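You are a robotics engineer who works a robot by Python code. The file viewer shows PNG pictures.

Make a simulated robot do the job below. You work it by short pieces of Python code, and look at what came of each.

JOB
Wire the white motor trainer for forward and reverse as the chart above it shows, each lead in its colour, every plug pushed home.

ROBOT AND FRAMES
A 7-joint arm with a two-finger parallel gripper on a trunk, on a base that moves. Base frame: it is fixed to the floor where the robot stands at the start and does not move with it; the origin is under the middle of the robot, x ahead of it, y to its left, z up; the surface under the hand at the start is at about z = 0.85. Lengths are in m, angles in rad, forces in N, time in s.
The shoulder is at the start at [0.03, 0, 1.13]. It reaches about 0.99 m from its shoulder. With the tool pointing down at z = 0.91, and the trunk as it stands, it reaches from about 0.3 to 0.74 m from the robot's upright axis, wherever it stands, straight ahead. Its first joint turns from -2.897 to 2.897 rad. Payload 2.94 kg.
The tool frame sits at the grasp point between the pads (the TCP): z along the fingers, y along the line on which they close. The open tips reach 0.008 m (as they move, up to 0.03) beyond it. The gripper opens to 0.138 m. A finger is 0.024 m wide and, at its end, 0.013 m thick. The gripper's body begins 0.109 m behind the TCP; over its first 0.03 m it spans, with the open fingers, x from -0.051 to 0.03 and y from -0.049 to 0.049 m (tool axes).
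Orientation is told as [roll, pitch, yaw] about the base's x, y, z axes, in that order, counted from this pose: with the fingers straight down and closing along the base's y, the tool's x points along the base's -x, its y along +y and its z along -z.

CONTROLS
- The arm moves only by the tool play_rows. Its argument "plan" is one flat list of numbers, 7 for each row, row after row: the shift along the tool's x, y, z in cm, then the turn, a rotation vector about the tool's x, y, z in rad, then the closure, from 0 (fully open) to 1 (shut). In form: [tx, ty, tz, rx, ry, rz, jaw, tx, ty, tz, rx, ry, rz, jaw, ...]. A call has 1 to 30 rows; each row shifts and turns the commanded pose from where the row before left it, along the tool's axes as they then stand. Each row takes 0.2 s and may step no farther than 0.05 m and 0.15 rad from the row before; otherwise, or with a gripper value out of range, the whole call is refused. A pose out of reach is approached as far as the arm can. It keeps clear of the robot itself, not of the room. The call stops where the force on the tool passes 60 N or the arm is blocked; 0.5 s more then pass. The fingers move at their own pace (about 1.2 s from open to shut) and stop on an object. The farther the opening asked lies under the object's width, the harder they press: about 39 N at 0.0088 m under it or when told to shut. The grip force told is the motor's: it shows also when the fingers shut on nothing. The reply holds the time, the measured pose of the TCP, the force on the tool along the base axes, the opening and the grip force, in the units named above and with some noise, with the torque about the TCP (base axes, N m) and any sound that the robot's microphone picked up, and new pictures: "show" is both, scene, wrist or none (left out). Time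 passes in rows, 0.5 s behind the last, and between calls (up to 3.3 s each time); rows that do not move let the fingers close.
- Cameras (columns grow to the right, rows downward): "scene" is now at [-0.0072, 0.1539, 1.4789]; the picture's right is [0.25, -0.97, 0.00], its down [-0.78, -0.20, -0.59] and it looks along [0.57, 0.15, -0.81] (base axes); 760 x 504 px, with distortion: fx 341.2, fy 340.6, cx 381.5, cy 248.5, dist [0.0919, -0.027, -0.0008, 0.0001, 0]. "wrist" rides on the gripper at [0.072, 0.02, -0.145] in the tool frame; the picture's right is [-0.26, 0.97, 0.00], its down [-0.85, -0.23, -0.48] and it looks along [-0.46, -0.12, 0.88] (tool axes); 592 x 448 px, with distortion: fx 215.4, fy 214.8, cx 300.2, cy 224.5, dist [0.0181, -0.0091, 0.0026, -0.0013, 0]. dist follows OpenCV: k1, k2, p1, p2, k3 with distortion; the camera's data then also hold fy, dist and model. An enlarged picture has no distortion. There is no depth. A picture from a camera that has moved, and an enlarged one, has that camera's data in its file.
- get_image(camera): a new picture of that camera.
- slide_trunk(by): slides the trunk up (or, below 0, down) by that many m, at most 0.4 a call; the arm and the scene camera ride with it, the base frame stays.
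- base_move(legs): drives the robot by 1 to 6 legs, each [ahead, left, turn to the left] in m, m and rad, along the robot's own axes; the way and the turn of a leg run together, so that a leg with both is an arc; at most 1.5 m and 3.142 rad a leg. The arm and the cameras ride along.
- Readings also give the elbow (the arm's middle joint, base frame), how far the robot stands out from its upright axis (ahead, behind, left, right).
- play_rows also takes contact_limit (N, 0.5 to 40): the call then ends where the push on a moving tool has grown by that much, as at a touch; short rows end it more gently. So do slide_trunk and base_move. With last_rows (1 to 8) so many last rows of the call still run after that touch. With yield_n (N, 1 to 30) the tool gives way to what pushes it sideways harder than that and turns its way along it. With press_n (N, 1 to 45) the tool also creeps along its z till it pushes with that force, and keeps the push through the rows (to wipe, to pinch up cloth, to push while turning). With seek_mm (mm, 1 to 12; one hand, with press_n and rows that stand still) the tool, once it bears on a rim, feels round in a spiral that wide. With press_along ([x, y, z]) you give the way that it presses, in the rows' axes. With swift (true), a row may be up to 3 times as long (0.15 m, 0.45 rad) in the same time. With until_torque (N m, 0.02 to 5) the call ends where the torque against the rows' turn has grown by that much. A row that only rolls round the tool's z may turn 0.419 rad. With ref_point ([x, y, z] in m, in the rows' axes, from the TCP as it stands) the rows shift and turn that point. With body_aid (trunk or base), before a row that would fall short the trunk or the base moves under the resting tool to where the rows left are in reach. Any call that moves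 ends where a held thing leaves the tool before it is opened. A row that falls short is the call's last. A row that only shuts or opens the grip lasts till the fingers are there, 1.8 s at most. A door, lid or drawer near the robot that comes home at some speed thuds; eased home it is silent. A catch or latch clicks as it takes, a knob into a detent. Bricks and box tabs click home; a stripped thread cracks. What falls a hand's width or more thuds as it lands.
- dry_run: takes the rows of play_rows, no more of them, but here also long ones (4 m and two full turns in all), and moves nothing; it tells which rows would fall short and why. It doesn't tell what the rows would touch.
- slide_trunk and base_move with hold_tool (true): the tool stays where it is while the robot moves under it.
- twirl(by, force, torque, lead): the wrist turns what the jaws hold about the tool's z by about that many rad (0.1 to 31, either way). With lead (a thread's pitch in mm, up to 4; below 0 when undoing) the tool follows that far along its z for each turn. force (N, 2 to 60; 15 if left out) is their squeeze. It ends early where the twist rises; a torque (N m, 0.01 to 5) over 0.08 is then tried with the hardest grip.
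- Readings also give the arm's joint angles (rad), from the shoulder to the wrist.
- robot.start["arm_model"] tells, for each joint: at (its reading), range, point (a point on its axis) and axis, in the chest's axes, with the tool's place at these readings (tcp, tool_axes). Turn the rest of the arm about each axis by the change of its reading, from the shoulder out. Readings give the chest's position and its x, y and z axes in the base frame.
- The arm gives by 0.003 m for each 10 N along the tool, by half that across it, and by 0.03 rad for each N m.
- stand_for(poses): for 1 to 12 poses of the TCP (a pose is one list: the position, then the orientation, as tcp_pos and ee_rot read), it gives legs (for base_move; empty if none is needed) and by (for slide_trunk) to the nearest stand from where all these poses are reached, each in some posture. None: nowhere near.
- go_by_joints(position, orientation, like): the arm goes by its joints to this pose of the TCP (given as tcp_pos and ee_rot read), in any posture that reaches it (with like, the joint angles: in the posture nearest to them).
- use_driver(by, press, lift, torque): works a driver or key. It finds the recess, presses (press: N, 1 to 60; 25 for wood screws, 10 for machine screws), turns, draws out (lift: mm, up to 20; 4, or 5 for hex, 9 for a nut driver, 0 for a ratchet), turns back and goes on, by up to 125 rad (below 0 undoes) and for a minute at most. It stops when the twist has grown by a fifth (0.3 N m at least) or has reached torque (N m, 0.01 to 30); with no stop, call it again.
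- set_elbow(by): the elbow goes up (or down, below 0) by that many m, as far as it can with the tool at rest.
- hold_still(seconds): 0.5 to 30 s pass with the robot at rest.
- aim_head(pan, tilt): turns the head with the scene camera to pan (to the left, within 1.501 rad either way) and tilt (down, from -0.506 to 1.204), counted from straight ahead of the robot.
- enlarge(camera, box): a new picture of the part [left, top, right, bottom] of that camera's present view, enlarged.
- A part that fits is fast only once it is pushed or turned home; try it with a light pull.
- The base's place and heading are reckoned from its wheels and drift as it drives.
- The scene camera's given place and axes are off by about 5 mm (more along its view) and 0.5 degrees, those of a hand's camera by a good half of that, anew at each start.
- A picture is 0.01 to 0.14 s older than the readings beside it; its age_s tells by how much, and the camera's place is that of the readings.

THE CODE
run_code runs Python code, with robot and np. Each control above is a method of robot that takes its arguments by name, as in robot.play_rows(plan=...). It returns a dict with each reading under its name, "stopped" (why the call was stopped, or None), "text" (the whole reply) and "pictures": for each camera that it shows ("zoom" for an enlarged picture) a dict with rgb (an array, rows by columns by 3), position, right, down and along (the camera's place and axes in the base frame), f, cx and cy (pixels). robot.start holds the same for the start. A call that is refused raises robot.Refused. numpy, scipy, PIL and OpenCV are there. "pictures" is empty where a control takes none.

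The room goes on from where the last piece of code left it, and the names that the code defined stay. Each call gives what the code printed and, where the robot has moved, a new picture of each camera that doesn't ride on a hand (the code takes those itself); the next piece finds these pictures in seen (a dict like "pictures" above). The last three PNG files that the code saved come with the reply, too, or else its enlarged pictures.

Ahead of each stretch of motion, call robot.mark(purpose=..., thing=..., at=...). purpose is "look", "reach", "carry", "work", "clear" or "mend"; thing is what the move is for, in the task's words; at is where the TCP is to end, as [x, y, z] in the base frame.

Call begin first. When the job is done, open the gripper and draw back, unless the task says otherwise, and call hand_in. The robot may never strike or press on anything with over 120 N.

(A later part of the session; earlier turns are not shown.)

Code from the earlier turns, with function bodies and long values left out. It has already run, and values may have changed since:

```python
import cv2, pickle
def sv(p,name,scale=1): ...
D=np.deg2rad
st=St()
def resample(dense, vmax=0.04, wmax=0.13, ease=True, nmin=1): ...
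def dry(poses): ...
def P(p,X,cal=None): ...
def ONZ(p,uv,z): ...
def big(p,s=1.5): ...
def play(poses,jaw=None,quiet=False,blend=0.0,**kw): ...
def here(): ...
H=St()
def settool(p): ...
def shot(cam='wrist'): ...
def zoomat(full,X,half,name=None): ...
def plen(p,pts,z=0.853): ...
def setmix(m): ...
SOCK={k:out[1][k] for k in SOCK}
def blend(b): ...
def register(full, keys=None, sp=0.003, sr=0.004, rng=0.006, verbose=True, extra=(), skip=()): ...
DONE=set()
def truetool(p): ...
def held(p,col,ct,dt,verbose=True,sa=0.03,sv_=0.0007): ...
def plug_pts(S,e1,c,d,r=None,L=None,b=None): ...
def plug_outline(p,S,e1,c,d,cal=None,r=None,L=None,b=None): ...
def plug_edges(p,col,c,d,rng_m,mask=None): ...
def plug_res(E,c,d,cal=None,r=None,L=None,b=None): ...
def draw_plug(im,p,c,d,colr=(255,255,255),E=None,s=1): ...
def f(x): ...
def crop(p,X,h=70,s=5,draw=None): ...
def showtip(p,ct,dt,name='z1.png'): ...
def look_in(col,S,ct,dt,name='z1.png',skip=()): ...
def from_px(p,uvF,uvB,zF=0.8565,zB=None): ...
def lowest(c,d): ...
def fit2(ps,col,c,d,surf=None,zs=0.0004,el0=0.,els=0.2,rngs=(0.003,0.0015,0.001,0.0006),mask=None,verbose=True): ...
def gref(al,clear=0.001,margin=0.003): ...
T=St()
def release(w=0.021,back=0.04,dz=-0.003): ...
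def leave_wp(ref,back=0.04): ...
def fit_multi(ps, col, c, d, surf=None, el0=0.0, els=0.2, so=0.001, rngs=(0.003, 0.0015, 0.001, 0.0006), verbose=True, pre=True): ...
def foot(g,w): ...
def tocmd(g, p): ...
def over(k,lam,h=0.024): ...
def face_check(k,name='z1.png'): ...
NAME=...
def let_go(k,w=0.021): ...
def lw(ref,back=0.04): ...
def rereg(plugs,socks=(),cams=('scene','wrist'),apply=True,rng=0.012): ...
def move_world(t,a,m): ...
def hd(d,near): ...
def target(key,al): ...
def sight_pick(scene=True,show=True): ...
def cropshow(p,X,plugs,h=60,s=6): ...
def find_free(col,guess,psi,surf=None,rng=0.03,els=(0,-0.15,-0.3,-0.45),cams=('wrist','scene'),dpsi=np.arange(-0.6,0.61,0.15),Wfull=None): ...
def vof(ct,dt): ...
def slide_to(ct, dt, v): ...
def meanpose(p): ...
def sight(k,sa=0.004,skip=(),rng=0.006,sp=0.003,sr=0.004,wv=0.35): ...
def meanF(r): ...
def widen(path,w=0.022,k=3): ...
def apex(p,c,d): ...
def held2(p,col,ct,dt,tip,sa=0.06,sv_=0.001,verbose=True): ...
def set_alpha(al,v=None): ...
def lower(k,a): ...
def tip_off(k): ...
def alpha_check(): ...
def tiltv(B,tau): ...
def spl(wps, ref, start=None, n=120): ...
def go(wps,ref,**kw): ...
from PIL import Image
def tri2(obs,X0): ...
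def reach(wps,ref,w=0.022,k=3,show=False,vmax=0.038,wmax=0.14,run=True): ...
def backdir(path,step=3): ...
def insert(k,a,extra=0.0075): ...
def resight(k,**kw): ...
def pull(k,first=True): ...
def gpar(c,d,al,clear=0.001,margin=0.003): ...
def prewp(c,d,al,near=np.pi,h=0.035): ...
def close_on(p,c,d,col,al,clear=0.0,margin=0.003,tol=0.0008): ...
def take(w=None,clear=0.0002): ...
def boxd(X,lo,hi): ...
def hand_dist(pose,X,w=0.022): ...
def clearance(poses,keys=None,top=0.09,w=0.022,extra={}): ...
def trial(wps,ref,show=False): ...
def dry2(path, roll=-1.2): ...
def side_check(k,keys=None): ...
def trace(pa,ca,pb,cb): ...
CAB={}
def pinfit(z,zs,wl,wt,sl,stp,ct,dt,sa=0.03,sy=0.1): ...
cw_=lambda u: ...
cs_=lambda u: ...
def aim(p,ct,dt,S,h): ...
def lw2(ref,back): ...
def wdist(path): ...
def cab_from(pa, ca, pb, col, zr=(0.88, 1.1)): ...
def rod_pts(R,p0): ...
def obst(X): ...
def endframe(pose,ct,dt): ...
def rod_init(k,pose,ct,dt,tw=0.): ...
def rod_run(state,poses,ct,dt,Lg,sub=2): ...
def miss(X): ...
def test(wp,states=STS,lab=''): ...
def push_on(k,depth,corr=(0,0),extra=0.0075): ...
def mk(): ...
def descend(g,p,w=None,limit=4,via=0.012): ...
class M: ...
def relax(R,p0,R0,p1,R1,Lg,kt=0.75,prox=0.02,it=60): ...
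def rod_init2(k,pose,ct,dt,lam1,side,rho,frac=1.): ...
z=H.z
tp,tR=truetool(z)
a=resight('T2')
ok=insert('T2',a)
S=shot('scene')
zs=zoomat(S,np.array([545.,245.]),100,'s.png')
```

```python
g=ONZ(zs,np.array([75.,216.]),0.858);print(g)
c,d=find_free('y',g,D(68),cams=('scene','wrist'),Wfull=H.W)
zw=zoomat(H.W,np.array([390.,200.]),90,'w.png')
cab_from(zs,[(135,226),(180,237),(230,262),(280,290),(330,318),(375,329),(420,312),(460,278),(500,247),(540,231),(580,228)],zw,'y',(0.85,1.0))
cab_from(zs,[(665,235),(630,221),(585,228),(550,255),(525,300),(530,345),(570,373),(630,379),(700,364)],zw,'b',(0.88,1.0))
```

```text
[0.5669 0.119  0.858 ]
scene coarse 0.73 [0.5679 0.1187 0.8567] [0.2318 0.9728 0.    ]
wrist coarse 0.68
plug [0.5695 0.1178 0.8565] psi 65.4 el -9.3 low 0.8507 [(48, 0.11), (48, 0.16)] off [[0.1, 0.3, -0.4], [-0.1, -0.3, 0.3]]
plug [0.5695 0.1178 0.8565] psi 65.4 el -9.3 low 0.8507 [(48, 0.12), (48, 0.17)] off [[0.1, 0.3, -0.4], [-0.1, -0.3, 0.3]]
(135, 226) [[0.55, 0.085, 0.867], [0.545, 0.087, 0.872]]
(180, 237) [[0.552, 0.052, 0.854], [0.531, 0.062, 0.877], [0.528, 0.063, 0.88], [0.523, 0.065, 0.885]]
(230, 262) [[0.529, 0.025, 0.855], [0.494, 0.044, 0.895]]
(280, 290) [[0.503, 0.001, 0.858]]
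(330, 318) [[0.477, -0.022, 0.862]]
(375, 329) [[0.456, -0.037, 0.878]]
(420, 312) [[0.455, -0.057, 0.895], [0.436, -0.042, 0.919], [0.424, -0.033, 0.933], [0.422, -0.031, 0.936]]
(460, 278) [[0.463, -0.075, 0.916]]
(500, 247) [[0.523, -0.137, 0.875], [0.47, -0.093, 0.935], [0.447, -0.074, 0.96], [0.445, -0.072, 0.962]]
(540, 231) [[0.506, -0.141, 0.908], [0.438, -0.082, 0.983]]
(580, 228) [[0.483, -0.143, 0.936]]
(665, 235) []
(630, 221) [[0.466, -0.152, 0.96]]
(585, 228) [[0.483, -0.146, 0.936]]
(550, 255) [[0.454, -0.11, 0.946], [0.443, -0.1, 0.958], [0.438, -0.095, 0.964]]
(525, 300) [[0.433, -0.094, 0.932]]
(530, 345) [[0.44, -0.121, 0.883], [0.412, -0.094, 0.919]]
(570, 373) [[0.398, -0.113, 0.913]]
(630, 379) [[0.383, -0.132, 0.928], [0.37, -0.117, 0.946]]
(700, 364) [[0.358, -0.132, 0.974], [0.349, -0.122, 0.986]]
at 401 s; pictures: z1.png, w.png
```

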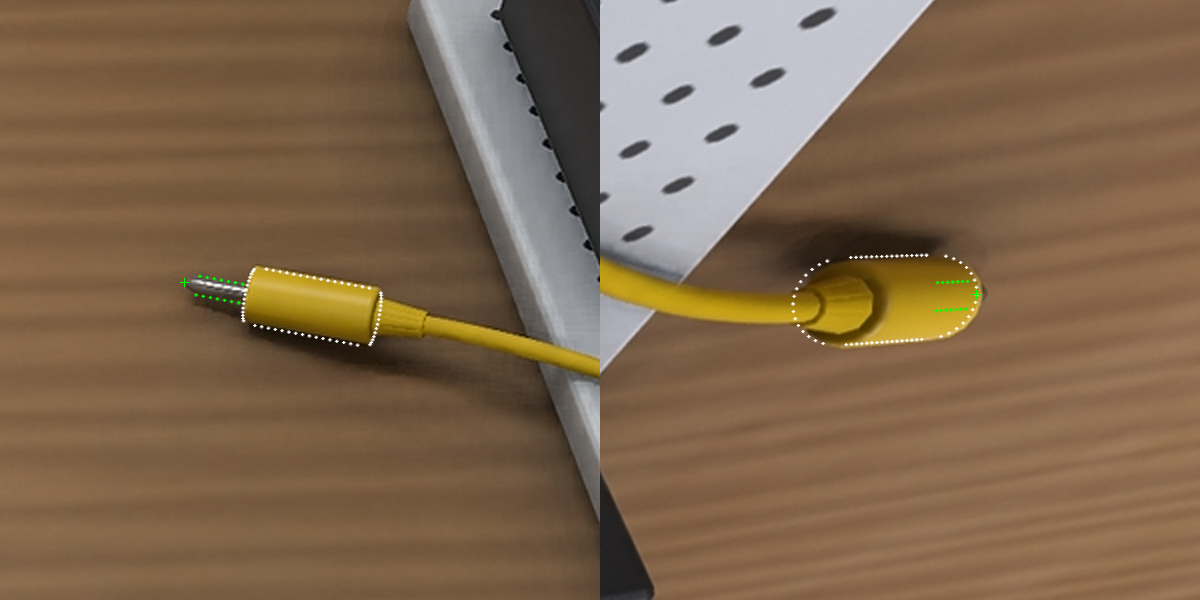

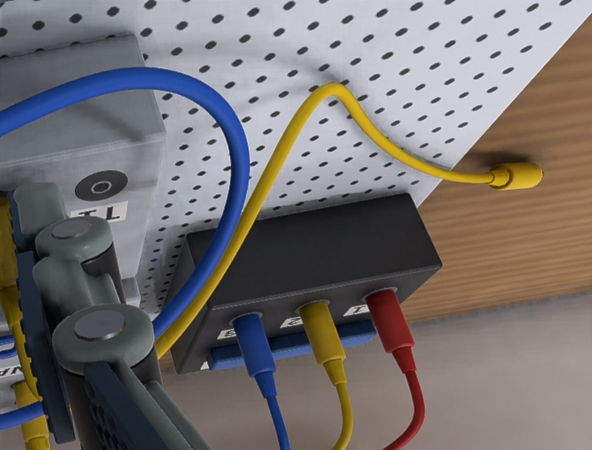

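```python
for al in (42,46):
  for yaw,roll in((0,0),(0,5),(-5,4),(0,7)):
    T.yaw=D(yaw);T.roll=D(roll);g=gpar(T.c,T.d,D(al),0.0003);print(al,yaw,roll,end=' ');clearance([g],top=0.04,extra=CAB)
T.yaw=0.;T.roll=0.;T.al=D(44);gp=gpar(T.c,T.d,T.al,0.0003);cty=gref(T.al,0.0003);dty=np.array([np.sin(T.al),0,np.cos(T.al)])
OBS=np.array([(0.545,0.07,0.865),(0.52,0.03,0.865),(0.495,0.0,0.865),(0.474,-0.02,0.866),(0.456,-0.037,0.878),(0.455,-0.057,0.895),(0.463,-0.075,0.916),(0.47,-0.093,0.935)])
def obst(X):
    g=np.zeros_like(X);e=0.
    d=np.where(X[:,1]<0.06,0.8647,0.853)-X[:,2];m=d>0;e+=(d[m]**2).sum();g[m,2]-=2*d[m]
    u=X[:,1:]-np.array([-0.312,0.905]);r=np.linalg.norm(u,axis=1);d=0.051-r;m=(d>0)&(X[:,0]>0.38)&(X[:,0]<0.495);e+=(d[m]**2).sum();g[m,1:]-=2*d[m,None]*u[m]/r[m,None]
    return e,g
for Lg in (0.055,0.062):
    for rho in (-250,-200,-150,-100,-50,0,50):
        s0=rod_init2('T2',gp,cty,dty,192,'left',D(rho),1.);s0,o0=rod_run(s0,[gp]*3,cty,dty,Lg);print(Lg,rho,'E %.1f miss %.1f'%(M.E,miss(o0[-1]).mean()),np.round(o0[-1][[6,12,18]],3).tolist())
```

```text
42 0 0 clear {'L1': (-6.6, 0, 'finger'), 'L3': (18.0, 0, 'body'), 'L2': (10.8, 0, 'finger'), 'c1': (-6.0, 0, 'finger'), 'c2': (8.4, 0, 'finger'), 'c3': (18.6, 0, 'body')}
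42 0 5 clear {'L1': (-2.2, 0, 'finger'), 'L3': (24.0, 0, 'body'), 'L2': (17.8, 0, 'finger'), 'c1': (0.6, 0, 'finger'), 'c2': (16.0, 0, 'body'), 'c3': (24.0, 0, 'body')}
42 -5 4 clear {'L1': (1.8, 0, 'finger'), 'L2': (21.4, 0, 'finger'), 'c1': (5.5, 0, 'finger'), 'c2': (21.1, 0, 'finger')}
42 0 7 clear {'L1': (0.1, 0, 'finger'), 'L2': (20.6, 0, 'finger'), 'c1': (3.0, 0, 'finger'), 'c2': (18.9, 0, 'body')}
46 0 0 clear {'L1': (-6.0, 0, 'finger'), 'L3': (18.8, 0, 'body'), 'L2': (15.5, 0, 'body'), 'c1': (-6.0, 0, 'finger'), 'c2': (9.3, 0, 'body'), 'c3': (18.7, 0, 'body')}
46 0 5 clear {'L1': (-0.0, 0, 'finger'), 'L2': (21.2, 0, 'body'), 'c1': (0.8, 0, 'finger'), 'c2': (17.1, 0, 'body'), 'c3': (24.8, 0, 'body')}
46 -5 4 clear {'L1': (3.3, 0, 'finger'), 'c1': (5.6, 0, 'finger'), 'c2': (24.2, 0, 'body')}
46 0 7 clear {'L1': (2.5, 0, 'finger'), 'L2': (23.7, 0, 'body'), 'c1': (3.3, 0, 'finger'), 'c2': (20.1, 0, 'body')}
0.055 -250 E 1761.2 miss 24.7 [[0.473, -0.09, 0.926], [0.504, -0.056, 0.869], [0.533, 0.012, 0.866]]
0.055 -200 E 1752.9 miss 24.1 [[0.473, -0.09, 0.928], [0.502, -0.055, 0.87], [0.533, 0.011, 0.866]]
0.055 -150 E 1748.4 miss 21.7 [[0.472, -0.089, 0.929], [0.498, -0.054, 0.87], [0.531, 0.012, 0.865]]
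0.055 -100 E 1747.1 miss 15.0 [[0.469, -0.089, 0.931], [0.486, -0.049, 0.871], [0.522, 0.015, 0.865]]
0.055 -50 E 1747.3 miss 8.9 [[0.468, -0.088, 0.93], [0.477, -0.044, 0.871], [0.514, 0.02, 0.865]]
0.055 0 E 1750.2 miss 7.6 [[0.468, -0.088, 0.928], [0.474, -0.042, 0.871], [0.512, 0.022, 0.865]]
0.055 50 E 1756.9 miss 7.8 [[0.469, -0.089, 0.927], [0.474, -0.041, 0.87], [0.511, 0.022, 0.866]]
0.062 -250 E 1254.0 miss 25.7 [[0.474, -0.089, 0.931], [0.506, -0.056, 0.874], [0.534, 0.012, 0.871]]
0.062 -200 E 1245.9 miss 23.6 [[0.473, -0.089, 0.931], [0.501, -0.054, 0.872], [0.533, 0.012, 0.866]]
0.062 -150 E 1241.0 miss 21.1 [[0.472, -0.089, 0.933], [0.496, -0.052, 0.873], [0.53, 0.012, 0.865]]
0.062 -100 E 1239.4 miss 14.7 [[0.469, -0.088, 0.934], [0.485, -0.048, 0.874], [0.522, 0.016, 0.865]]
0.062 -50 E 1239.7 miss 9.1 [[0.468, -0.087, 0.934], [0.477, -0.043, 0.874], [0.515, 0.02, 0.865]]
0.062 0 E 1242.9 miss 7.3 [[0.469, -0.087, 0.932], [0.475, -0.041, 0.874], [0.512, 0.022, 0.865]]
0.062 50 E 1249.7 miss 7.2 [[0.468, -0.087, 0.932], [0.47, -0.038, 0.876], [0.51, 0.023, 0.87]]
at 401 s; pictures: none, as the robot has not moved
```

```python
T.yaw=D(-5);T.roll=D(4);T.al=D(44);gp=gpar(T.c,T.d,T.al,0.0003);Ey=np.pi/2+T.al
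def ov(k,l): return [SOCK[k][0],SOCK[k][1],SOCK[k][2]+0.024,D(l),Ey]
def PATHS(k,l):
    x,y,_=SOCK[k];s0=[[0.553,0.105,0.897,D(63),D(57),*tiltv(150,4)]]
    return {'direct':s0+[[0.48,0.03,0.965,D(95),D(80)],[0.39,-0.10,0.99,D(0.4*95+0.6*l),D(110)],[x-0.004,y+0.012,0.95,D(l-3),Ey-D(3)],ov(k,l)],
    'round':s0+[[0.48,0.03,0.98,D(90),D(78)],[0.37,-0.12,1.05,D(0.55*95+0.45*l),D(105)],[0.345,y-0.11,1.05,D(l-8),Ey,*tiltv(300,12)],[x-0.006,y-0.03,0.98,D(l-3),Ey,*tiltv(300,16)],ov(k,l)],
    'over':s0+[[0.52,0.03,1.0,D(90),D(78)],[0.45,-0.15,1.10,D(0.55*95+0.45*l),D(105)],[0.375,y-0.11,1.07,D(l-8),Ey,*tiltv(300,12)],[x-0.004,y-0.03,0.98,D(l-3),Ey,*tiltv(300,16)],ov(k,l)]}
keep=st.tilt.copy();st.tilt=np.array(tiltv(150,4))
for l in (150,190):
  for nm,wp in PATHS('V',l).items():
    p=resample(spl(wp,cty,start=gp),vmax=0.016,wmax=0.07);res=[]
    p=p+[(p[-1][0]-[0,0,0.024],p[-1][1])]
    for Lg in (0.056,0.063):
        for rho in (-90,-40,10):
            s0=rod_init2('T2',gp,cty,dty,192,'left',D(rho),1.);s0,_=rod_run(s0,[gp]*3,cty,dty,Lg);s1,o=rod_run(s0,p,cty,dty,Lg,sub=1);X=o[-1];res.append((np.round(X[12],2).tolist(),round(float(X[:,1].max()),2)))
    print(l,nm,res)
st.tilt=keep
```

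```text
150 direct [([0.4, -0.13, 0.88], -0.11), ([0.41, -0.17, 0.88], -0.14), ([0.42, -0.2, 0.88], -0.14), ([0.39, -0.11, 0.9], -0.1), ([0.41, -0.16, 0.89], -0.14), ([0.43, -0.21, 0.9], -0.14)]
150 round [([0.4, -0.13, 0.88], -0.11), ([0.41, -0.17, 0.88], -0.14), ([0.42, -0.2, 0.88], -0.14), ([0.39, -0.11, 0.9], -0.1), ([0.41, -0.17, 0.89], -0.14), ([0.43, -0.21, 0.9], -0.14)]
150 over [([0.4, -0.13, 0.88], -0.11), ([0.41, -0.17, 0.88], -0.14), ([0.42, -0.2, 0.88], -0.14), ([0.39, -0.11, 0.9], -0.1), ([0.41, -0.16, 0.89], -0.14), ([0.43, -0.21, 0.9], -0.14)]
190 direct [([0.39, -0.1, 0.88], -0.09), ([0.4, -0.13, 0.88], -0.12), ([0.42, -0.17, 0.88], -0.14), ([0.38, -0.09, 0.91], -0.08), ([0.39, -0.12, 0.9], -0.11), ([0.42, -0.18, 0.89], -0.14)]
190 round [([0.39, -0.11, 0.88], -0.09), ([0.4, -0.14, 0.88], -0.12), ([0.42, -0.17, 0.88], -0.14), ([0.38, -0.09, 0.91], -0.08), ([0.39, -0.12, 0.9], -0.11), ([0.42, -0.18, 0.89], -0.14)]
190 over [([0.39, -0.11, 0.88], -0.09), ([0.4, -0.14, 0.88], -0.12), ([0.42, -0.18, 0.88], -0.14), ([0.38, -0.09, 0.91], -0.08), ([0.39, -0.12, 0.9], -0.11), ([0.42, -0.18, 0.89], -0.14)]
at 401 s; pictures: none, as the robot has not moved
```

```python
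keep=st.tilt.copy();st.tilt=np.array(tiltv(150,4));im=zs['rgb'].copy()
for l,col in ((125,(255,0,0)),(150,(0,255,0))):
    p=resample(spl(PATHS('V',l)['direct'],cty,start=gp),vmax=0.016,wmax=0.07);p=p+[(p[-1][0]-[0,0,0.024],p[-1][1])]
    for rho in (-70,-20):
        s0=rod_init2('T2',gp,cty,dty,192,'left',D(rho),1.);s0,_=rod_run(s0,[gp]*3,cty,dty,0.061);s1,o=rod_run(s0,p,cty,dty,0.061,sub=1);X=o[-1];print(l,rho,np.round(X[::2],3).tolist())
        cv2.polylines(im,[np.round(P(zs,X)).astype(np.int32)],False,col,1)
    print(wdist(p[-3:]))
st.tilt=keep;Image.fromarray(im).save('s.png')
```

```text
125 -70 [[0.457, -0.144, 0.939], [0.444, -0.145, 0.959], [0.42, -0.145, 0.961], [0.399, -0.146, 0.947], [0.388, -0.147, 0.925], [0.391, -0.151, 0.901], [0.409, -0.159, 0.887], [0.428, -0.17, 0.897], [0.432, -0.179, 0.919], [0.422, -0.186, 0.941], [0.402, -0.193, 0.953], [0.379, -0.2, 0.949], [0.367, -0.203, 0.928]]
125 -20 [[0.457, -0.144, 0.939], [0.446, -0.15, 0.959], [0.425, -0.162, 0.961], [0.407, -0.173, 0.947], [0.4, -0.183, 0.926], [0.406, -0.193, 0.904], [0.426, -0.203, 0.895], [0.442, -0.211, 0.911], [0.44, -0.214, 0.935], [0.424, -0.213, 0.953], [0.4, -0.209, 0.959], [0.377, -0.205, 0.95], [0.367, -0.203, 0.928]]
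[0.31 0.31 0.31]
150 -70 [[0.457, -0.144, 0.939], [0.445, -0.141, 0.959], [0.422, -0.133, 0.962], [0.402, -0.124, 0.951], [0.388, -0.119, 0.931], [0.385, -0.121, 0.906], [0.398, -0.132, 0.889], [0.415, -0.148, 0.894], [0.421, -0.161, 0.914], [0.415, -0.172, 0.935], [0.399, -0.184, 0.95], [0.378, -0.197, 0.949], [0.367, -0.203, 0.928]]
150 -20 [[0.457, -0.144, 0.939], [0.445, -0.149, 0.959], [0.422, -0.158, 0.96], [0.404, -0.166, 0.946], [0.396, -0.173, 0.923], [0.402, -0.18, 0.9], [0.422, -0.19, 0.89], [0.439, -0.199, 0.904], [0.44, -0.204, 0.928], [0.425, -0.206, 0.948], [0.402, -0.205, 0.957], [0.378, -0.204, 0.95], [0.367, -0.203, 0.928]]
[0.32 0.32 0.32]
at 401 s; pictures: s.png
```

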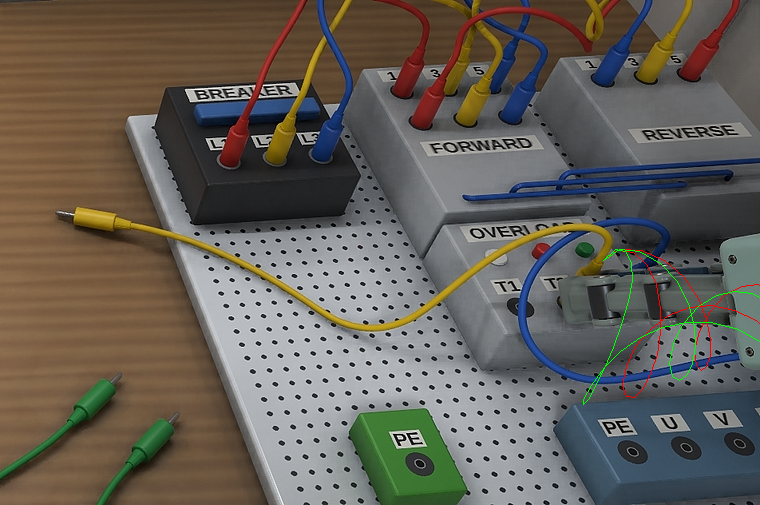

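```python
T.al=D(45);ref=gref(T.al,0.0003);pw=prewp(T.c,T.d,T.al,D(70))
def mk(): return [lw(ref,0.06),[0.395,-0.125,1.02,D(174),D(114)],[0.455,-0.005,1.025,D(120),D(88)],[0.54,0.095,0.95,D(72),D(62),*tiltv(155,3)],pw]
p=trial(mk(),ref);clearance(p[2:],keys=list(DONE)+['T2'],top=0.06,extra=CAB)
if dry(p)['text'].startswith('every'):
    let_go('T2',0.0175)
    robot.mark(purpose='reach',thing='free plug of the yellow lead',at=list(p[-1][0]-[0,0,0.035]))
    r=reach(mk(),ref,wmax=0.147,k=4)
```

```text
rows 22 dry: every row is in reach
clear {'L1': (6.7, 19, 'finger'), 'c1': (12.1, 19, 'finger')}
dry: every row is in reach
rows 22
dry: every row is in reach
t 406.5 stop: None | p [0.5546, 0.093, 0.9189] rpy [0.081, 0.619, -2.038] F [0.0, 1.3, -0.6] M [0.0, 0.0, 0.01] w 0.0224 gf 0.1 q [1.155, 0.986, 1.018, 1.766, -0.297, 0.621, 1.827]
   > joints allow a turn about the tool's z of: [2.094, -5.411]
   err [-0.4 -0.8 -1. ] [-0.0005  0.0047  0.0021]
at 406 s; pictures: scene
```

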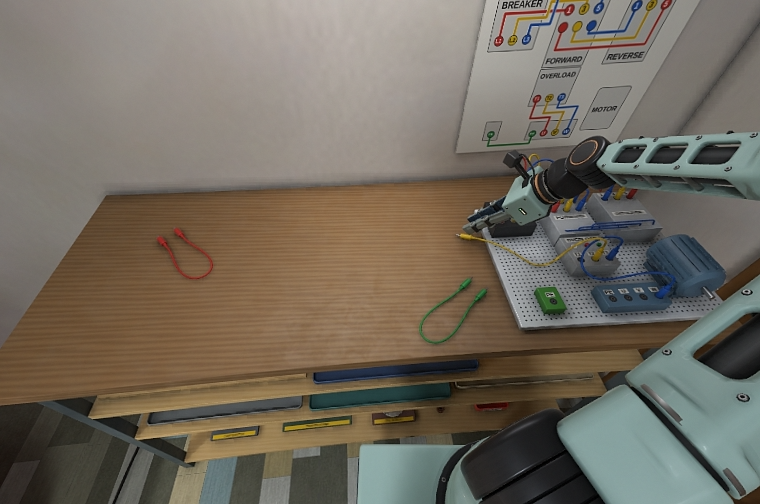

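```python
T.views=[];sight_pick();T.g=gpar(T.c1,T.d1,T.al,0.0005)
print(T.c1,T.d1);clearance([T.g],top=0.04,extra=CAB);print('   foot',np.round(np.array(foot(T.g,0.022)),4).tolist())
```

```text
coarse [-0.9  1.1  0. ] 0.76
plug [0.5687 0.1191 0.8566] psi 65.7 el -8.4 low 0.8507 [(48, 0.13)] off [[0.0, 0.0, 0.0]]
[0.5687 0.1191 0.8566] [ 0.4073  0.9015 -0.1461]
clear {'L1': (3.4, 0, 'finger'), 'L2': (24.4, 0, 'finger'), 'c1': (6.5, 0, 'finger'), 'c2': (23.6, 0, 'finger')}
   foot [[[0.5696, 0.0952, 0.8548], [0.581, 0.0889, 0.8557]], [[0.5504, 0.1057, 0.8533], [0.539, 0.1119, 0.8524]]]
at 406 s; pictures: z1.png, w.png
```

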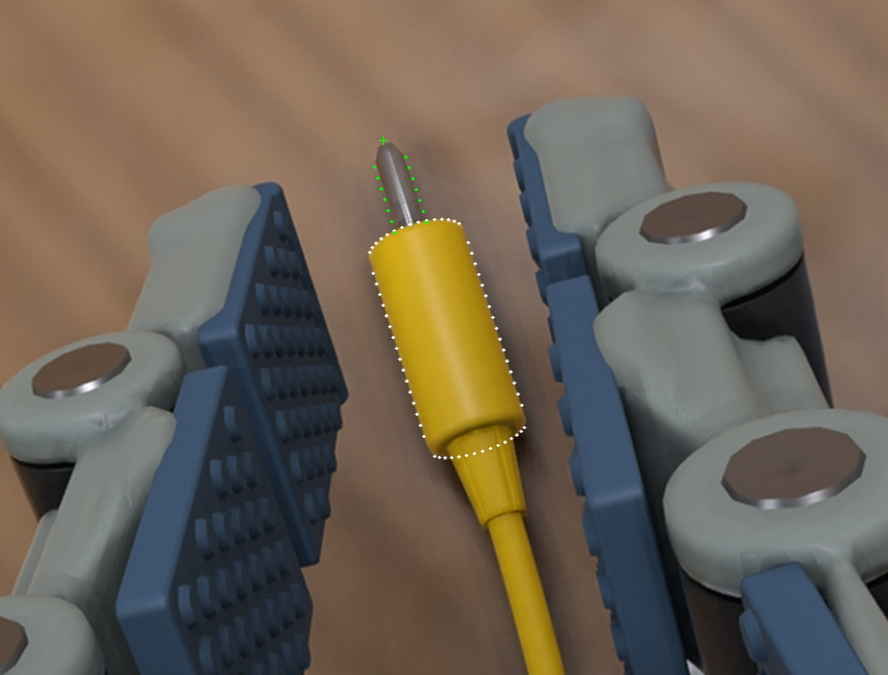

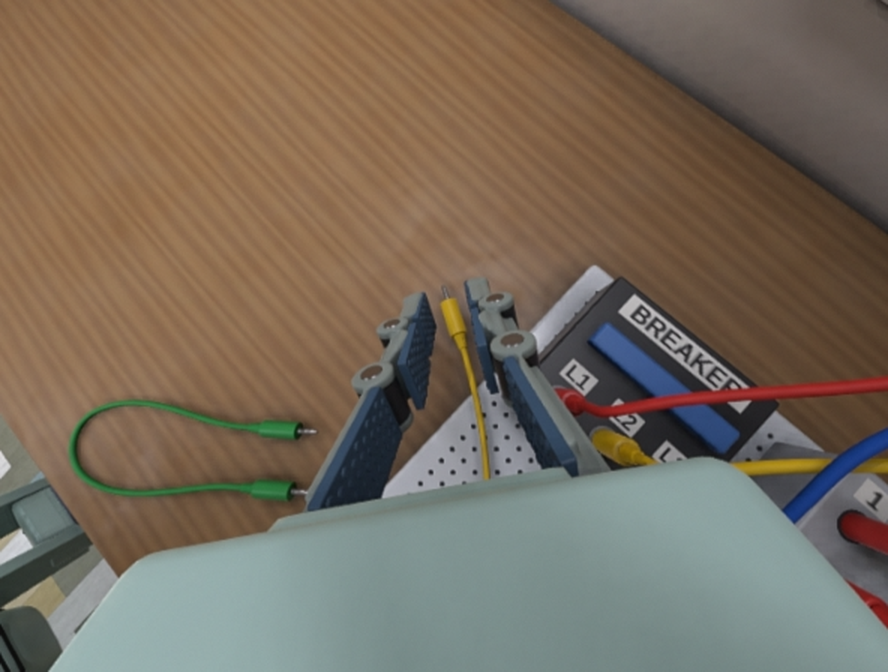

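```python
c0=ONZ(zs,np.array([204.,185.]),0.9027);c1=ONZ(zs,np.array([164.,88.]),0.9027);c2=ONZ(zs,np.array([359.,178.]),0.9027);print(c0,c1,c2)
BRK=np.vstack([np.linspace(c0,c1,30),np.linspace(c0,c2,30),np.linspace(c0,c0-[0,0,0.04],10)])
for al in (45,50):
  for yaw,roll in((-5,4),(-8,4),(-5,6)):
    T.yaw=D(yaw);T.roll=D(roll);g=gpar(T.c1,T.d1,D(al),0.0005);print(al,yaw,roll,np.round(hand_dist(g,BRK).min(1)*1e3,1))
T.yaw=D(-5);T.roll=D(4)
```

```text
[0.5511 0.0487 0.9027] [0.6421 0.0555 0.9027] [ 0.5568 -0.0497  0.9027]
45 -5 4 [  2.   43.8 124.4 101.7]
45 -8 4 [  2.1  46.1 127.4 101.9]
45 -5 6 [  3.2  45.8 126.8 102.4]
50 -5 4 [  5.8  52.7 135.2 106.1]
50 -8 4 [  5.6  54.1 137.7 106.3]
50 -5 6 [  7.3  54.5 137.7 106.9]
at 406 s; pictures: none, as the robot has not moved
```

```python
T.al=D(51);T.yaw=D(-5);T.roll=D(5);T.g=gpar(T.c1,T.d1,T.al,0.0005);print(np.round(hand_dist(T.g,BRK).min(1)*1e3,1));st.tilt=np.array(tiltv(151,5))
robot.mark(purpose='reach',thing='free plug of the yellow lead',at=list(T.g[0]))
if take(clear=0.0005): alpha_check()
```

```text
[  7.3  55.3 138.6 107.4]
t 408.5 stop: None | p [0.5551, 0.0964, 0.885] rpy [0.102, 0.531, -2.015] F [0.1, 0.0, 0.2] M [0.01, 0.02, 0.0] w 0.0224 gf 0.0 q [1.059, 0.963, 0.916, 1.78, -0.344, 0.552, 1.866]
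   > joints allow a turn about the tool's z of: [2.094, -5.411]
   err [ 0.8 -0.  -1.4] [-0.0006  0.0028  0.0046]
plug [0.5676 0.119  0.8566] psi 66.0 el -8.4 low 0.8508 [(48, 0.24)]
tool c [ 7.3617 -1.5248 37.6021] alpha 51.4 dy -0.087 | axis over C1 5.3 face past C2 1.9
trim [-1.  -0.9 -0. ]
t 409.3 stop: None | p [0.5549, 0.0936, 0.8853] rpy [0.102, 0.531, -2.015] F [-0.5, 0.7, 0.1] M [-0.02, 0.03, 0.01] w 0.0118 gf 38.7 q [1.063, 0.963, 0.916, 1.784, -0.344, 0.552, 1.862]
   > joints allow a turn about the tool's z of: [2.094, -5.411]
   err [ 1.6 -1.9 -1.1] [-0.0006  0.0028  0.0046]
held n 24 moved [ 0.94 -1.08 -1.33] tool c [ 9.3852 -1.0848 36.9379] alpha 51.5 dy -0.058 | axis over C1 7.1 face past C2 3.0
held n 24 moved [ 0.11  0.05 -0.29] tool c [ 9.4974 -1.0373 36.6492] alpha 51.5 dy -0.058 | axis over C1 7.4 face past C2 2.9
v by size 7.4 by height 4.7 -> 5.4
apex 12.9 grad 0.36 alpha 51.5 -> 47.5
at 409 s; pictures: scene, z1.png
```

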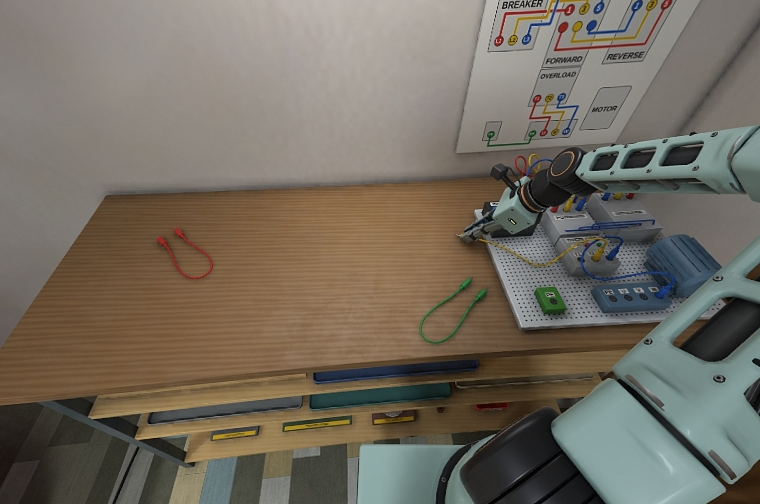

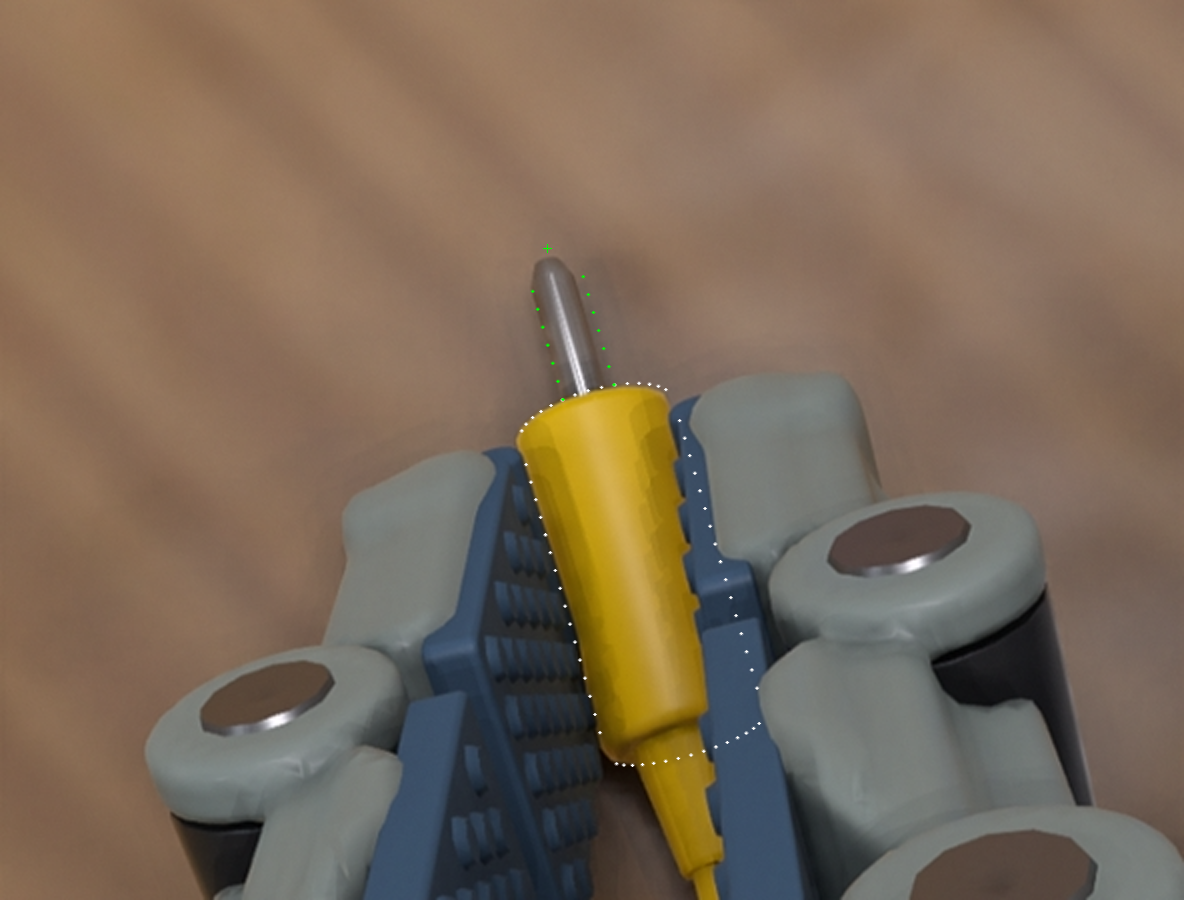

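```python
set_alpha(D(50.5),0.0054);T.roll=0.;T.yaw=0.;blend(0.4);E_=np.pi/2+H.al
def mk(l): return [[0.556,0.108,0.897,D(63),D(62),*tiltv(151,5)],[0.48,0.035,0.965,D(88),D(82),*tiltv(151,2)],[0.378,-0.09,0.985,D(0.35*88+0.65*l),D(110)],[0.36,-0.188,0.95,D(l-3),E_-D(7)],over('V',l)]
for l in (138,145,150):
    p=resample(spl(mk(l),H.ct),vmax=0.033,wmax=0.14);ok=dry2(p,0.3);print(l,wdist(p),ok)
    if ok[1].startswith('every') and wdist(p).min()>=0.29: break
clearance(p,top=0.05,w=0.012,extra=CAB);print(np.min([hand_dist(q,BRK,0.012).min() for q in p]))
if ok[1].startswith('every'):
    robot.mark(purpose='carry',thing='yellow lead plug to motor V',at=list(p[-1][0]))
    r=go(mk(l),H.ct,vmax=0.033)
```

```text
held n 24 moved [ 0.6   0.14 -1.74] tool c [ 9.2298 -1.1244 37.1624] alpha 50.5 dy -0.060 | axis over C1 7.2 face past C2 3.1
tool c [ 8.613  -1.3282 38.9922] alpha 50.5 dy -0.060 | axis over C1 5.4 face past C2 3.8
138 [0.5  0.5  0.51 0.52 0.52 0.52 0.51 0.49 0.47 0.45 0.42 0.39 0.36 0.33 0.3  0.29 0.28] (17, 'every row is in reach')
145 [0.5  0.5  0.51 0.52 0.52 0.52 0.51 0.5  0.48 0.46 0.43 0.4  0.38 0.35 0.32 0.3  0.29 0.29] (18, 'every row is in reach')
clear {'L1': (14.6, 0, 'finger'), 'W': (10.4, 17, 'finger'), 'c1': (16.2, 0, 'finger')}
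0.015623532382913296
rows 18
dry: every row is in reach
t 414.0 stop: None | p [0.3482, -0.1898, 0.9464] rpy [0.003, -0.876, -0.613] F [0.1, 0.2, -0.4] M [-0.01, -0.01, 0.0] w 0.0118 gf 38.5 q [2.073, 0.935, 1.25, 2.463, -2.618, 0.621, 1.803]
   > joints allow a turn about the tool's z of: [2.269, -5.061]
   err [ 0.2 -1.7  0.5] [0.0047 0.0034 0.0002]
at 414 s; pictures: scene
```

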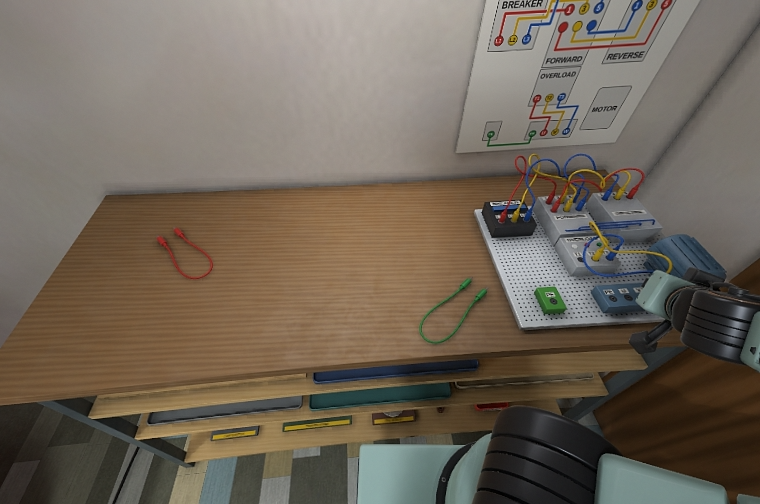

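```python
a=sight('V',wv=0.15,sa=0.01)
S=shot('scene');zs=zoomat(S,np.array([610.,265.]),80,'s.png')
```

```text
reg [-0.75 -0.4   0.66 -1.58  2.4  -0.49] sd [0.26 0.38 0.23 1.99 1.3  0.93]
    {'T1': [0.0, 0.0], 'MPE': [-0.2, -0.1], 'U': [0.1, 0.1], 'V': [0.0, -0.0]}
held n 24 moved [-0.89 -0.03  3.35] tool c [ 7.7249 -1.36   42.3419] alpha 50.6 dy -0.037 | axis over C1 2.2 face past C2 5.2
v grasp 5.4 now 2.2; sideways slip 0.40
tip-socket [ 0.87 -2.16 11.15] tilt [ 0.007 -0.01   0.   ]
at 414 s; pictures: z1.png, w.png, s.png
```

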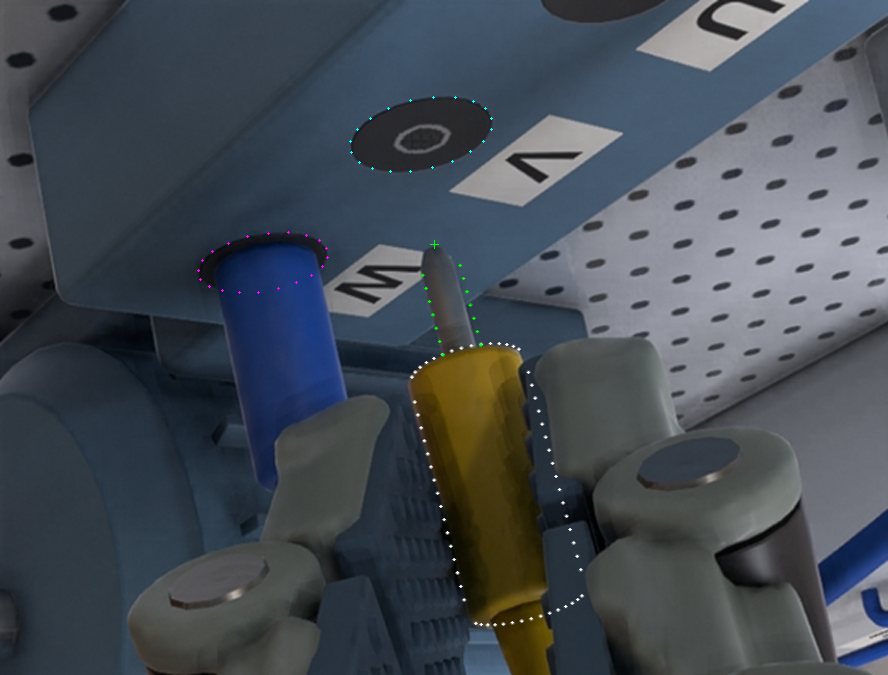

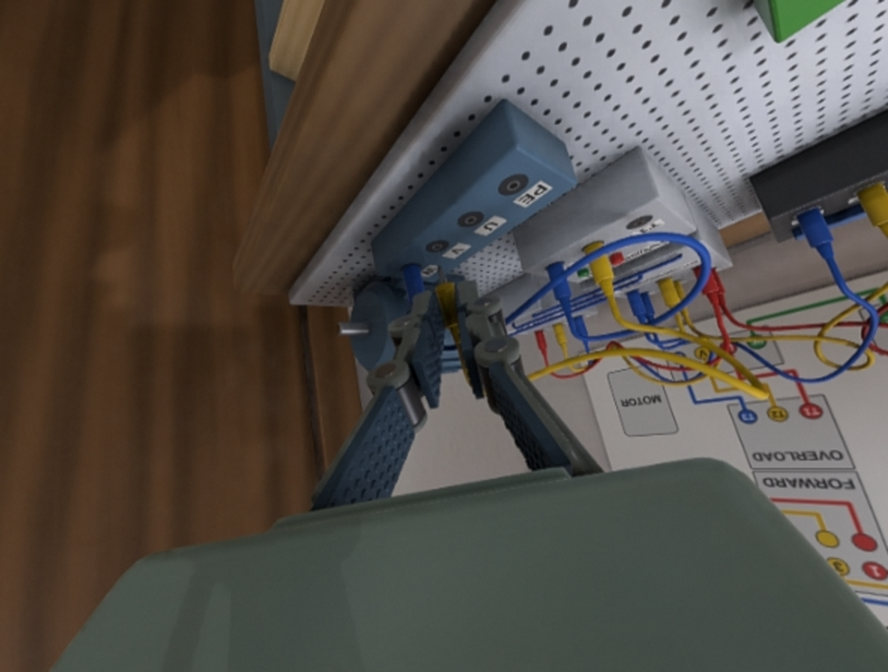

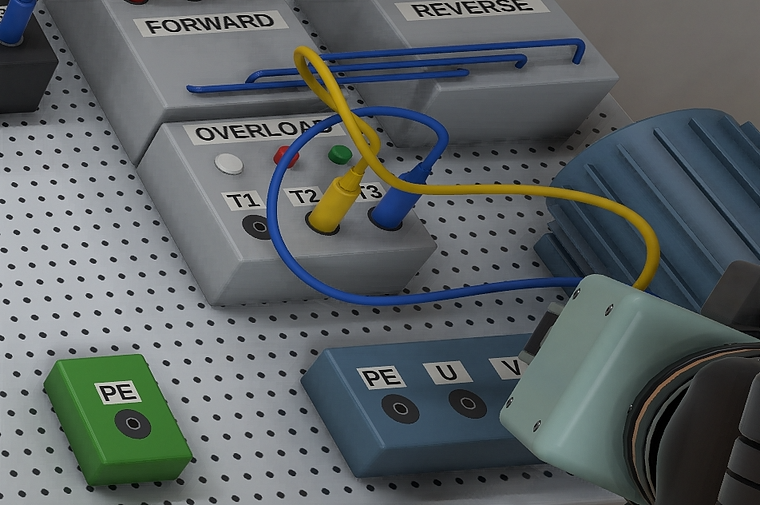

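```python
H.c2=slide_to(H.c2,H.d2,0.0056);H.ct=H.c2.copy();H.dt=H.d2.copy();H.fy=0.7;a=aim(H.z,H.c2,H.d2,SOCK['V'],0.002)
r=dry([(a[0]-[0,0,h],a[1]) for h in (0,0.01,0.02,0.026)])
if r['text'].startswith('every'): lower('V',a);a=resight('V')
```

```text
tip-socket [ 0.36 -1.71 11.41] tilt [ 0.019 -0.018  0.   ]
dry: every row is in reach
t 414.9 stop: None | p [0.347, -0.1874, 0.9375] rpy [0.04, -0.884, -0.642] F [0.8, -0.7, -0.4] M [0.01, 0.04, 0.03] w 0.0118 gf 38.7 q [2.098, 1.021, 1.255, 2.466, -2.628, 0.649, 1.749]
   > joints allow a turn about the tool's z of: [2.269, -5.061]
   err [ 0.2 -0.1  0.1] [-0.      0.0014 -0.0002]
reg [-0.99 -0.18 -0.43 -2.03  0.45  0.63] sd [0.25 0.37 0.23 1.95 1.28 0.91]
    {'T1': [0.0, 0.1], 'MPE': [-0.1, -0.0], 'U': [0.1, -0.1], 'V': [0.0, 0.1]}
tip-socket [-0.65  0.81  2.73] tilt [0.002 0.    0.   ]
at 415 s; pictures: scene, z1.png
```

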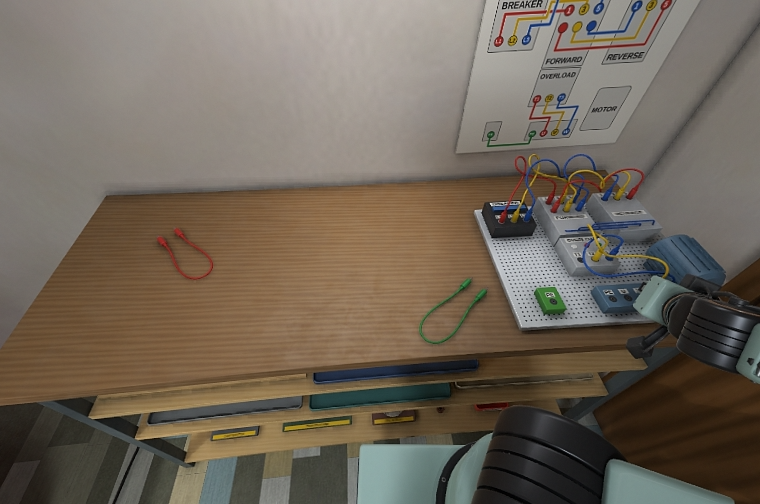

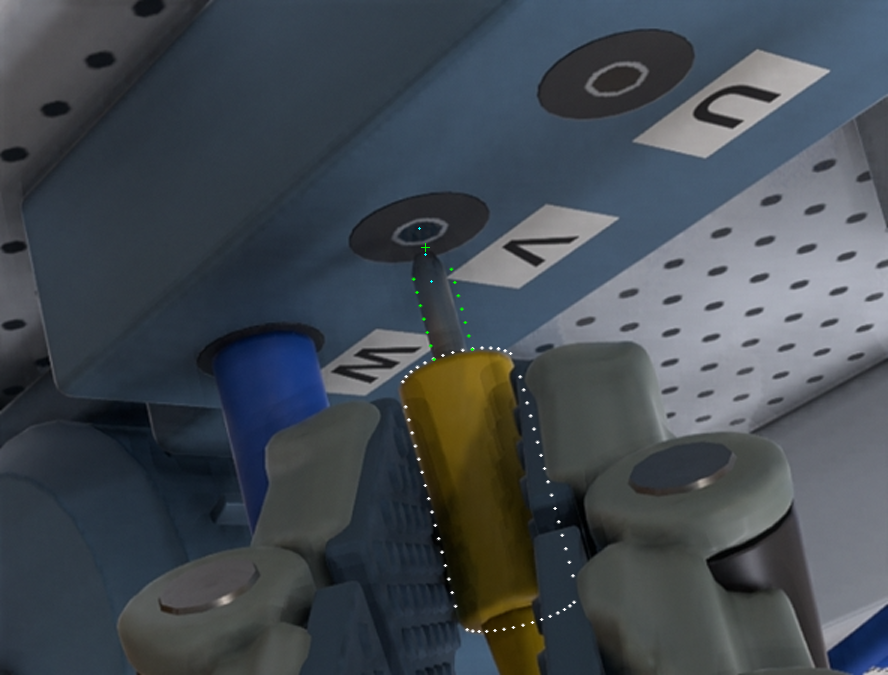

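```python
ok=insert('V',a);print(ok,H.snap)
if H.snap: print(pull('V'))
H.fy=0.3
S=shot('scene');zs=zoomat(S,np.array([610.,255.]),80,'s.png');sv(H.W,'w.png',1.5)
```

```text
t 416.3 stop: None | p [0.3474, -0.1894, 0.9302] rpy [0.042, -0.884, -0.641] F [-0.7, 0.5, 3.8] M [0.01, 0.03, 0.03] w 0.0118 gf 38.9 q [2.087, 1.049, 1.236, 2.459, -2.649, 0.663, 1.745]
   > joints allow a turn about the tool's z of: [2.269, -5.061]
   err [-0.  -1.2  1.5] [-0.0008  0.0005  0.0023]
t 417.9 stop: None | p [0.3471, -0.1877, 0.9203] rpy [0.033, -0.903, -0.635] F [-3.0, 1.0, 19.1] M [-0.25, -0.3, -0.04] w 0.0118 gf 38.8 q [2.098, 1.143, 1.234, 2.464, -2.683, 0.723, 1.686]
   > joints allow a turn about the tool's z of: [2.269, -4.887]
   > heard: snap
   err [-1.1  1.   7.1] [-0.0166 -0.0114  0.0013]
held n 23 moved [-1.14 -0.08  3.41] tool c [ 7.7315 -1.0661 42.3301] alpha 50.6 dy -0.022 | axis over C1 2.2 face past C2 5.2
face-socket [ 2.77 -2.19 -1.32]
True True
t 419.0 stop: None | p [0.3494, -0.1894, 0.9233] rpy [0.04, -0.873, -0.642] F [-1.4, 0.8, -8.4] M [0.16, 0.21, 0.0] w 0.0118 gf 39.0 q [2.093, 1.098, 1.248, 2.454, -2.613, 0.691, 1.677]
   > mean force: [-1.45, 0.58, -8.49]
   > joints allow a turn about the tool's z of: [2.269, -5.061]
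   err [ 1.2 -0.7 -2.4] [ 0.0048  0.01   -0.0002]
held n 24 moved [-1.05 -0.07  3.33] tool c [ 7.8283 -1.0554 42.2428] alpha 50.6 dy -0.022 | axis over C1 2.4 face past C2 5.2
face-socket [ 2.79 -2.25 -0.37]
(np.True_, array([-1.45,  0.58, -8.49]))
at 419 s; pictures: scene, z1.png, s.png, w.png
```

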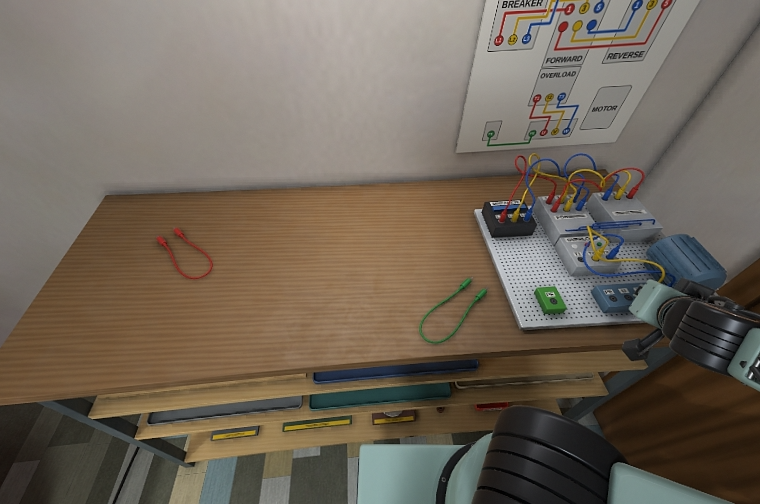

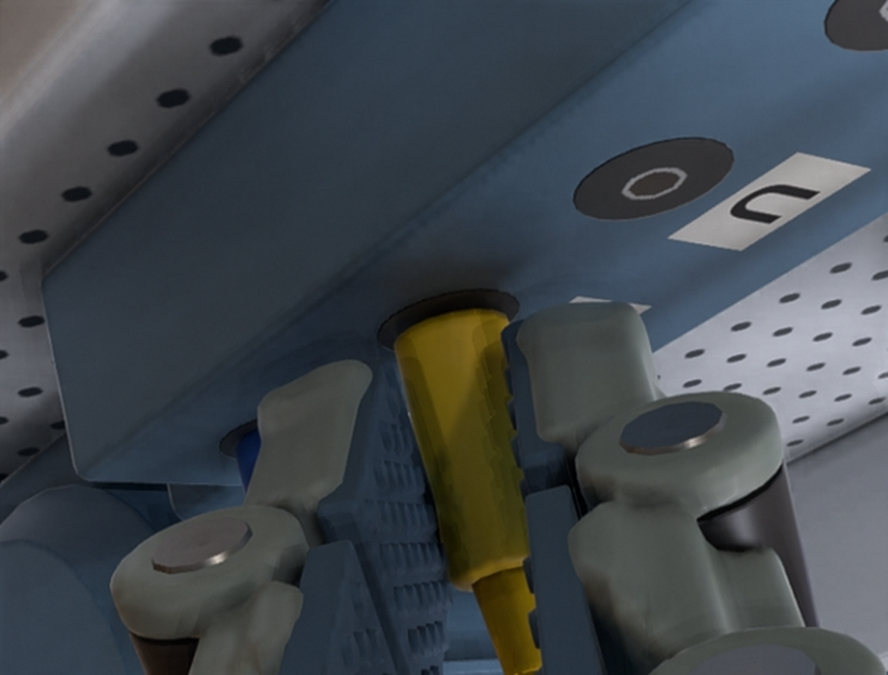

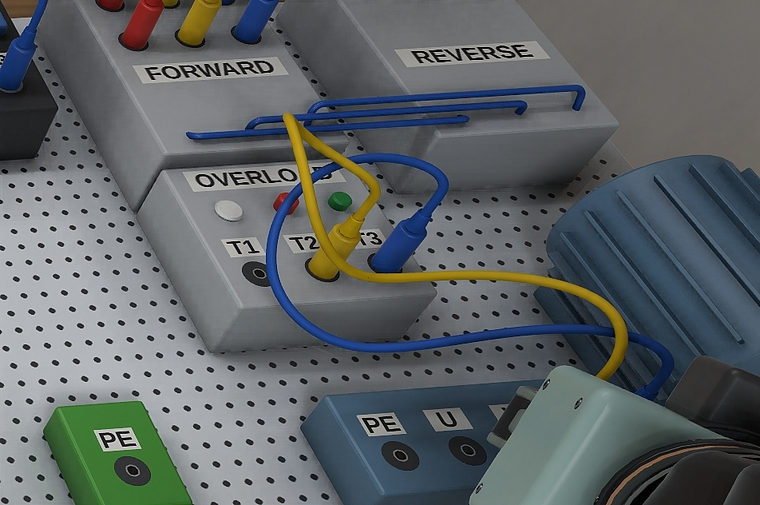

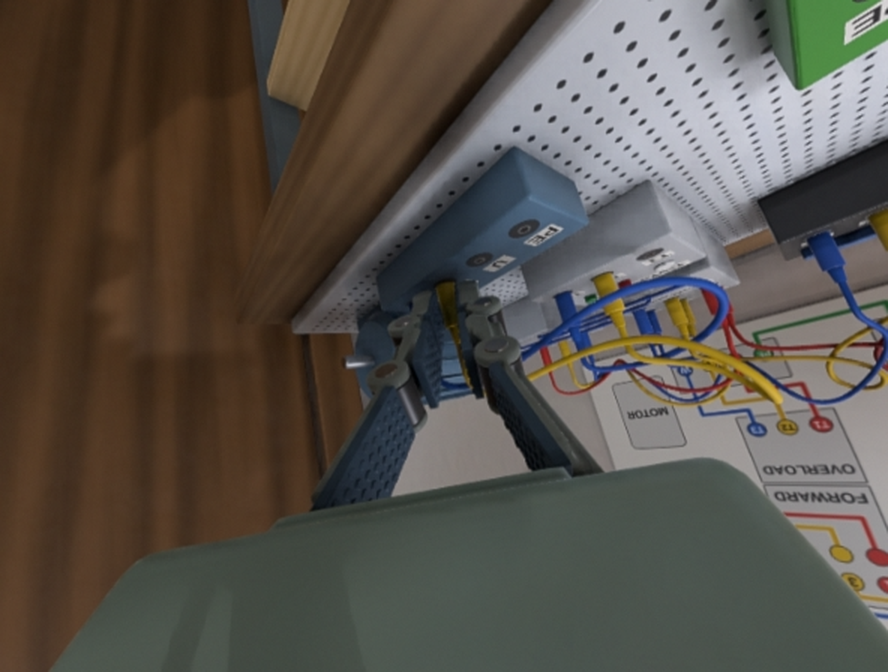

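```python
robot.mark(purpose='work',thing='push the plug home in '+NAME['V'],at=list(st.p-[0,0,0.002]))
b=here();r=play([(b[0]-[0,0,x],b[1]) for x in (0.003,0.006,0.008,0.0095,0.0105)],contact_limit=30);print(r['text'].count('snap'))
e=face_check('V')
```

```text
t 420.2 stop: None | p [0.348, -0.189, 0.9208] rpy [0.032, -0.898, -0.634] F [-4.5, 1.7, 12.1] M [-0.17, -0.12, -0.05] w 0.0118 gf 38.7 q [2.098, 1.136, 1.239, 2.461, -2.665, 0.716, 1.679]
   > joints allow a turn about the tool's z of: [2.269, -5.061]
   err [-0.2 -0.3  5.6] [-0.0142 -0.007   0.0015]
0
held n 23 moved [-1.02  0.01  3.27] tool c [ 7.8573 -0.9792 42.1908] alpha 50.6 dy -0.017 | axis over C1 2.4 face past C2 5.2
face-socket [ 3.16 -2.51 -1.26]
at 420 s; pictures: scene, z1.png
```

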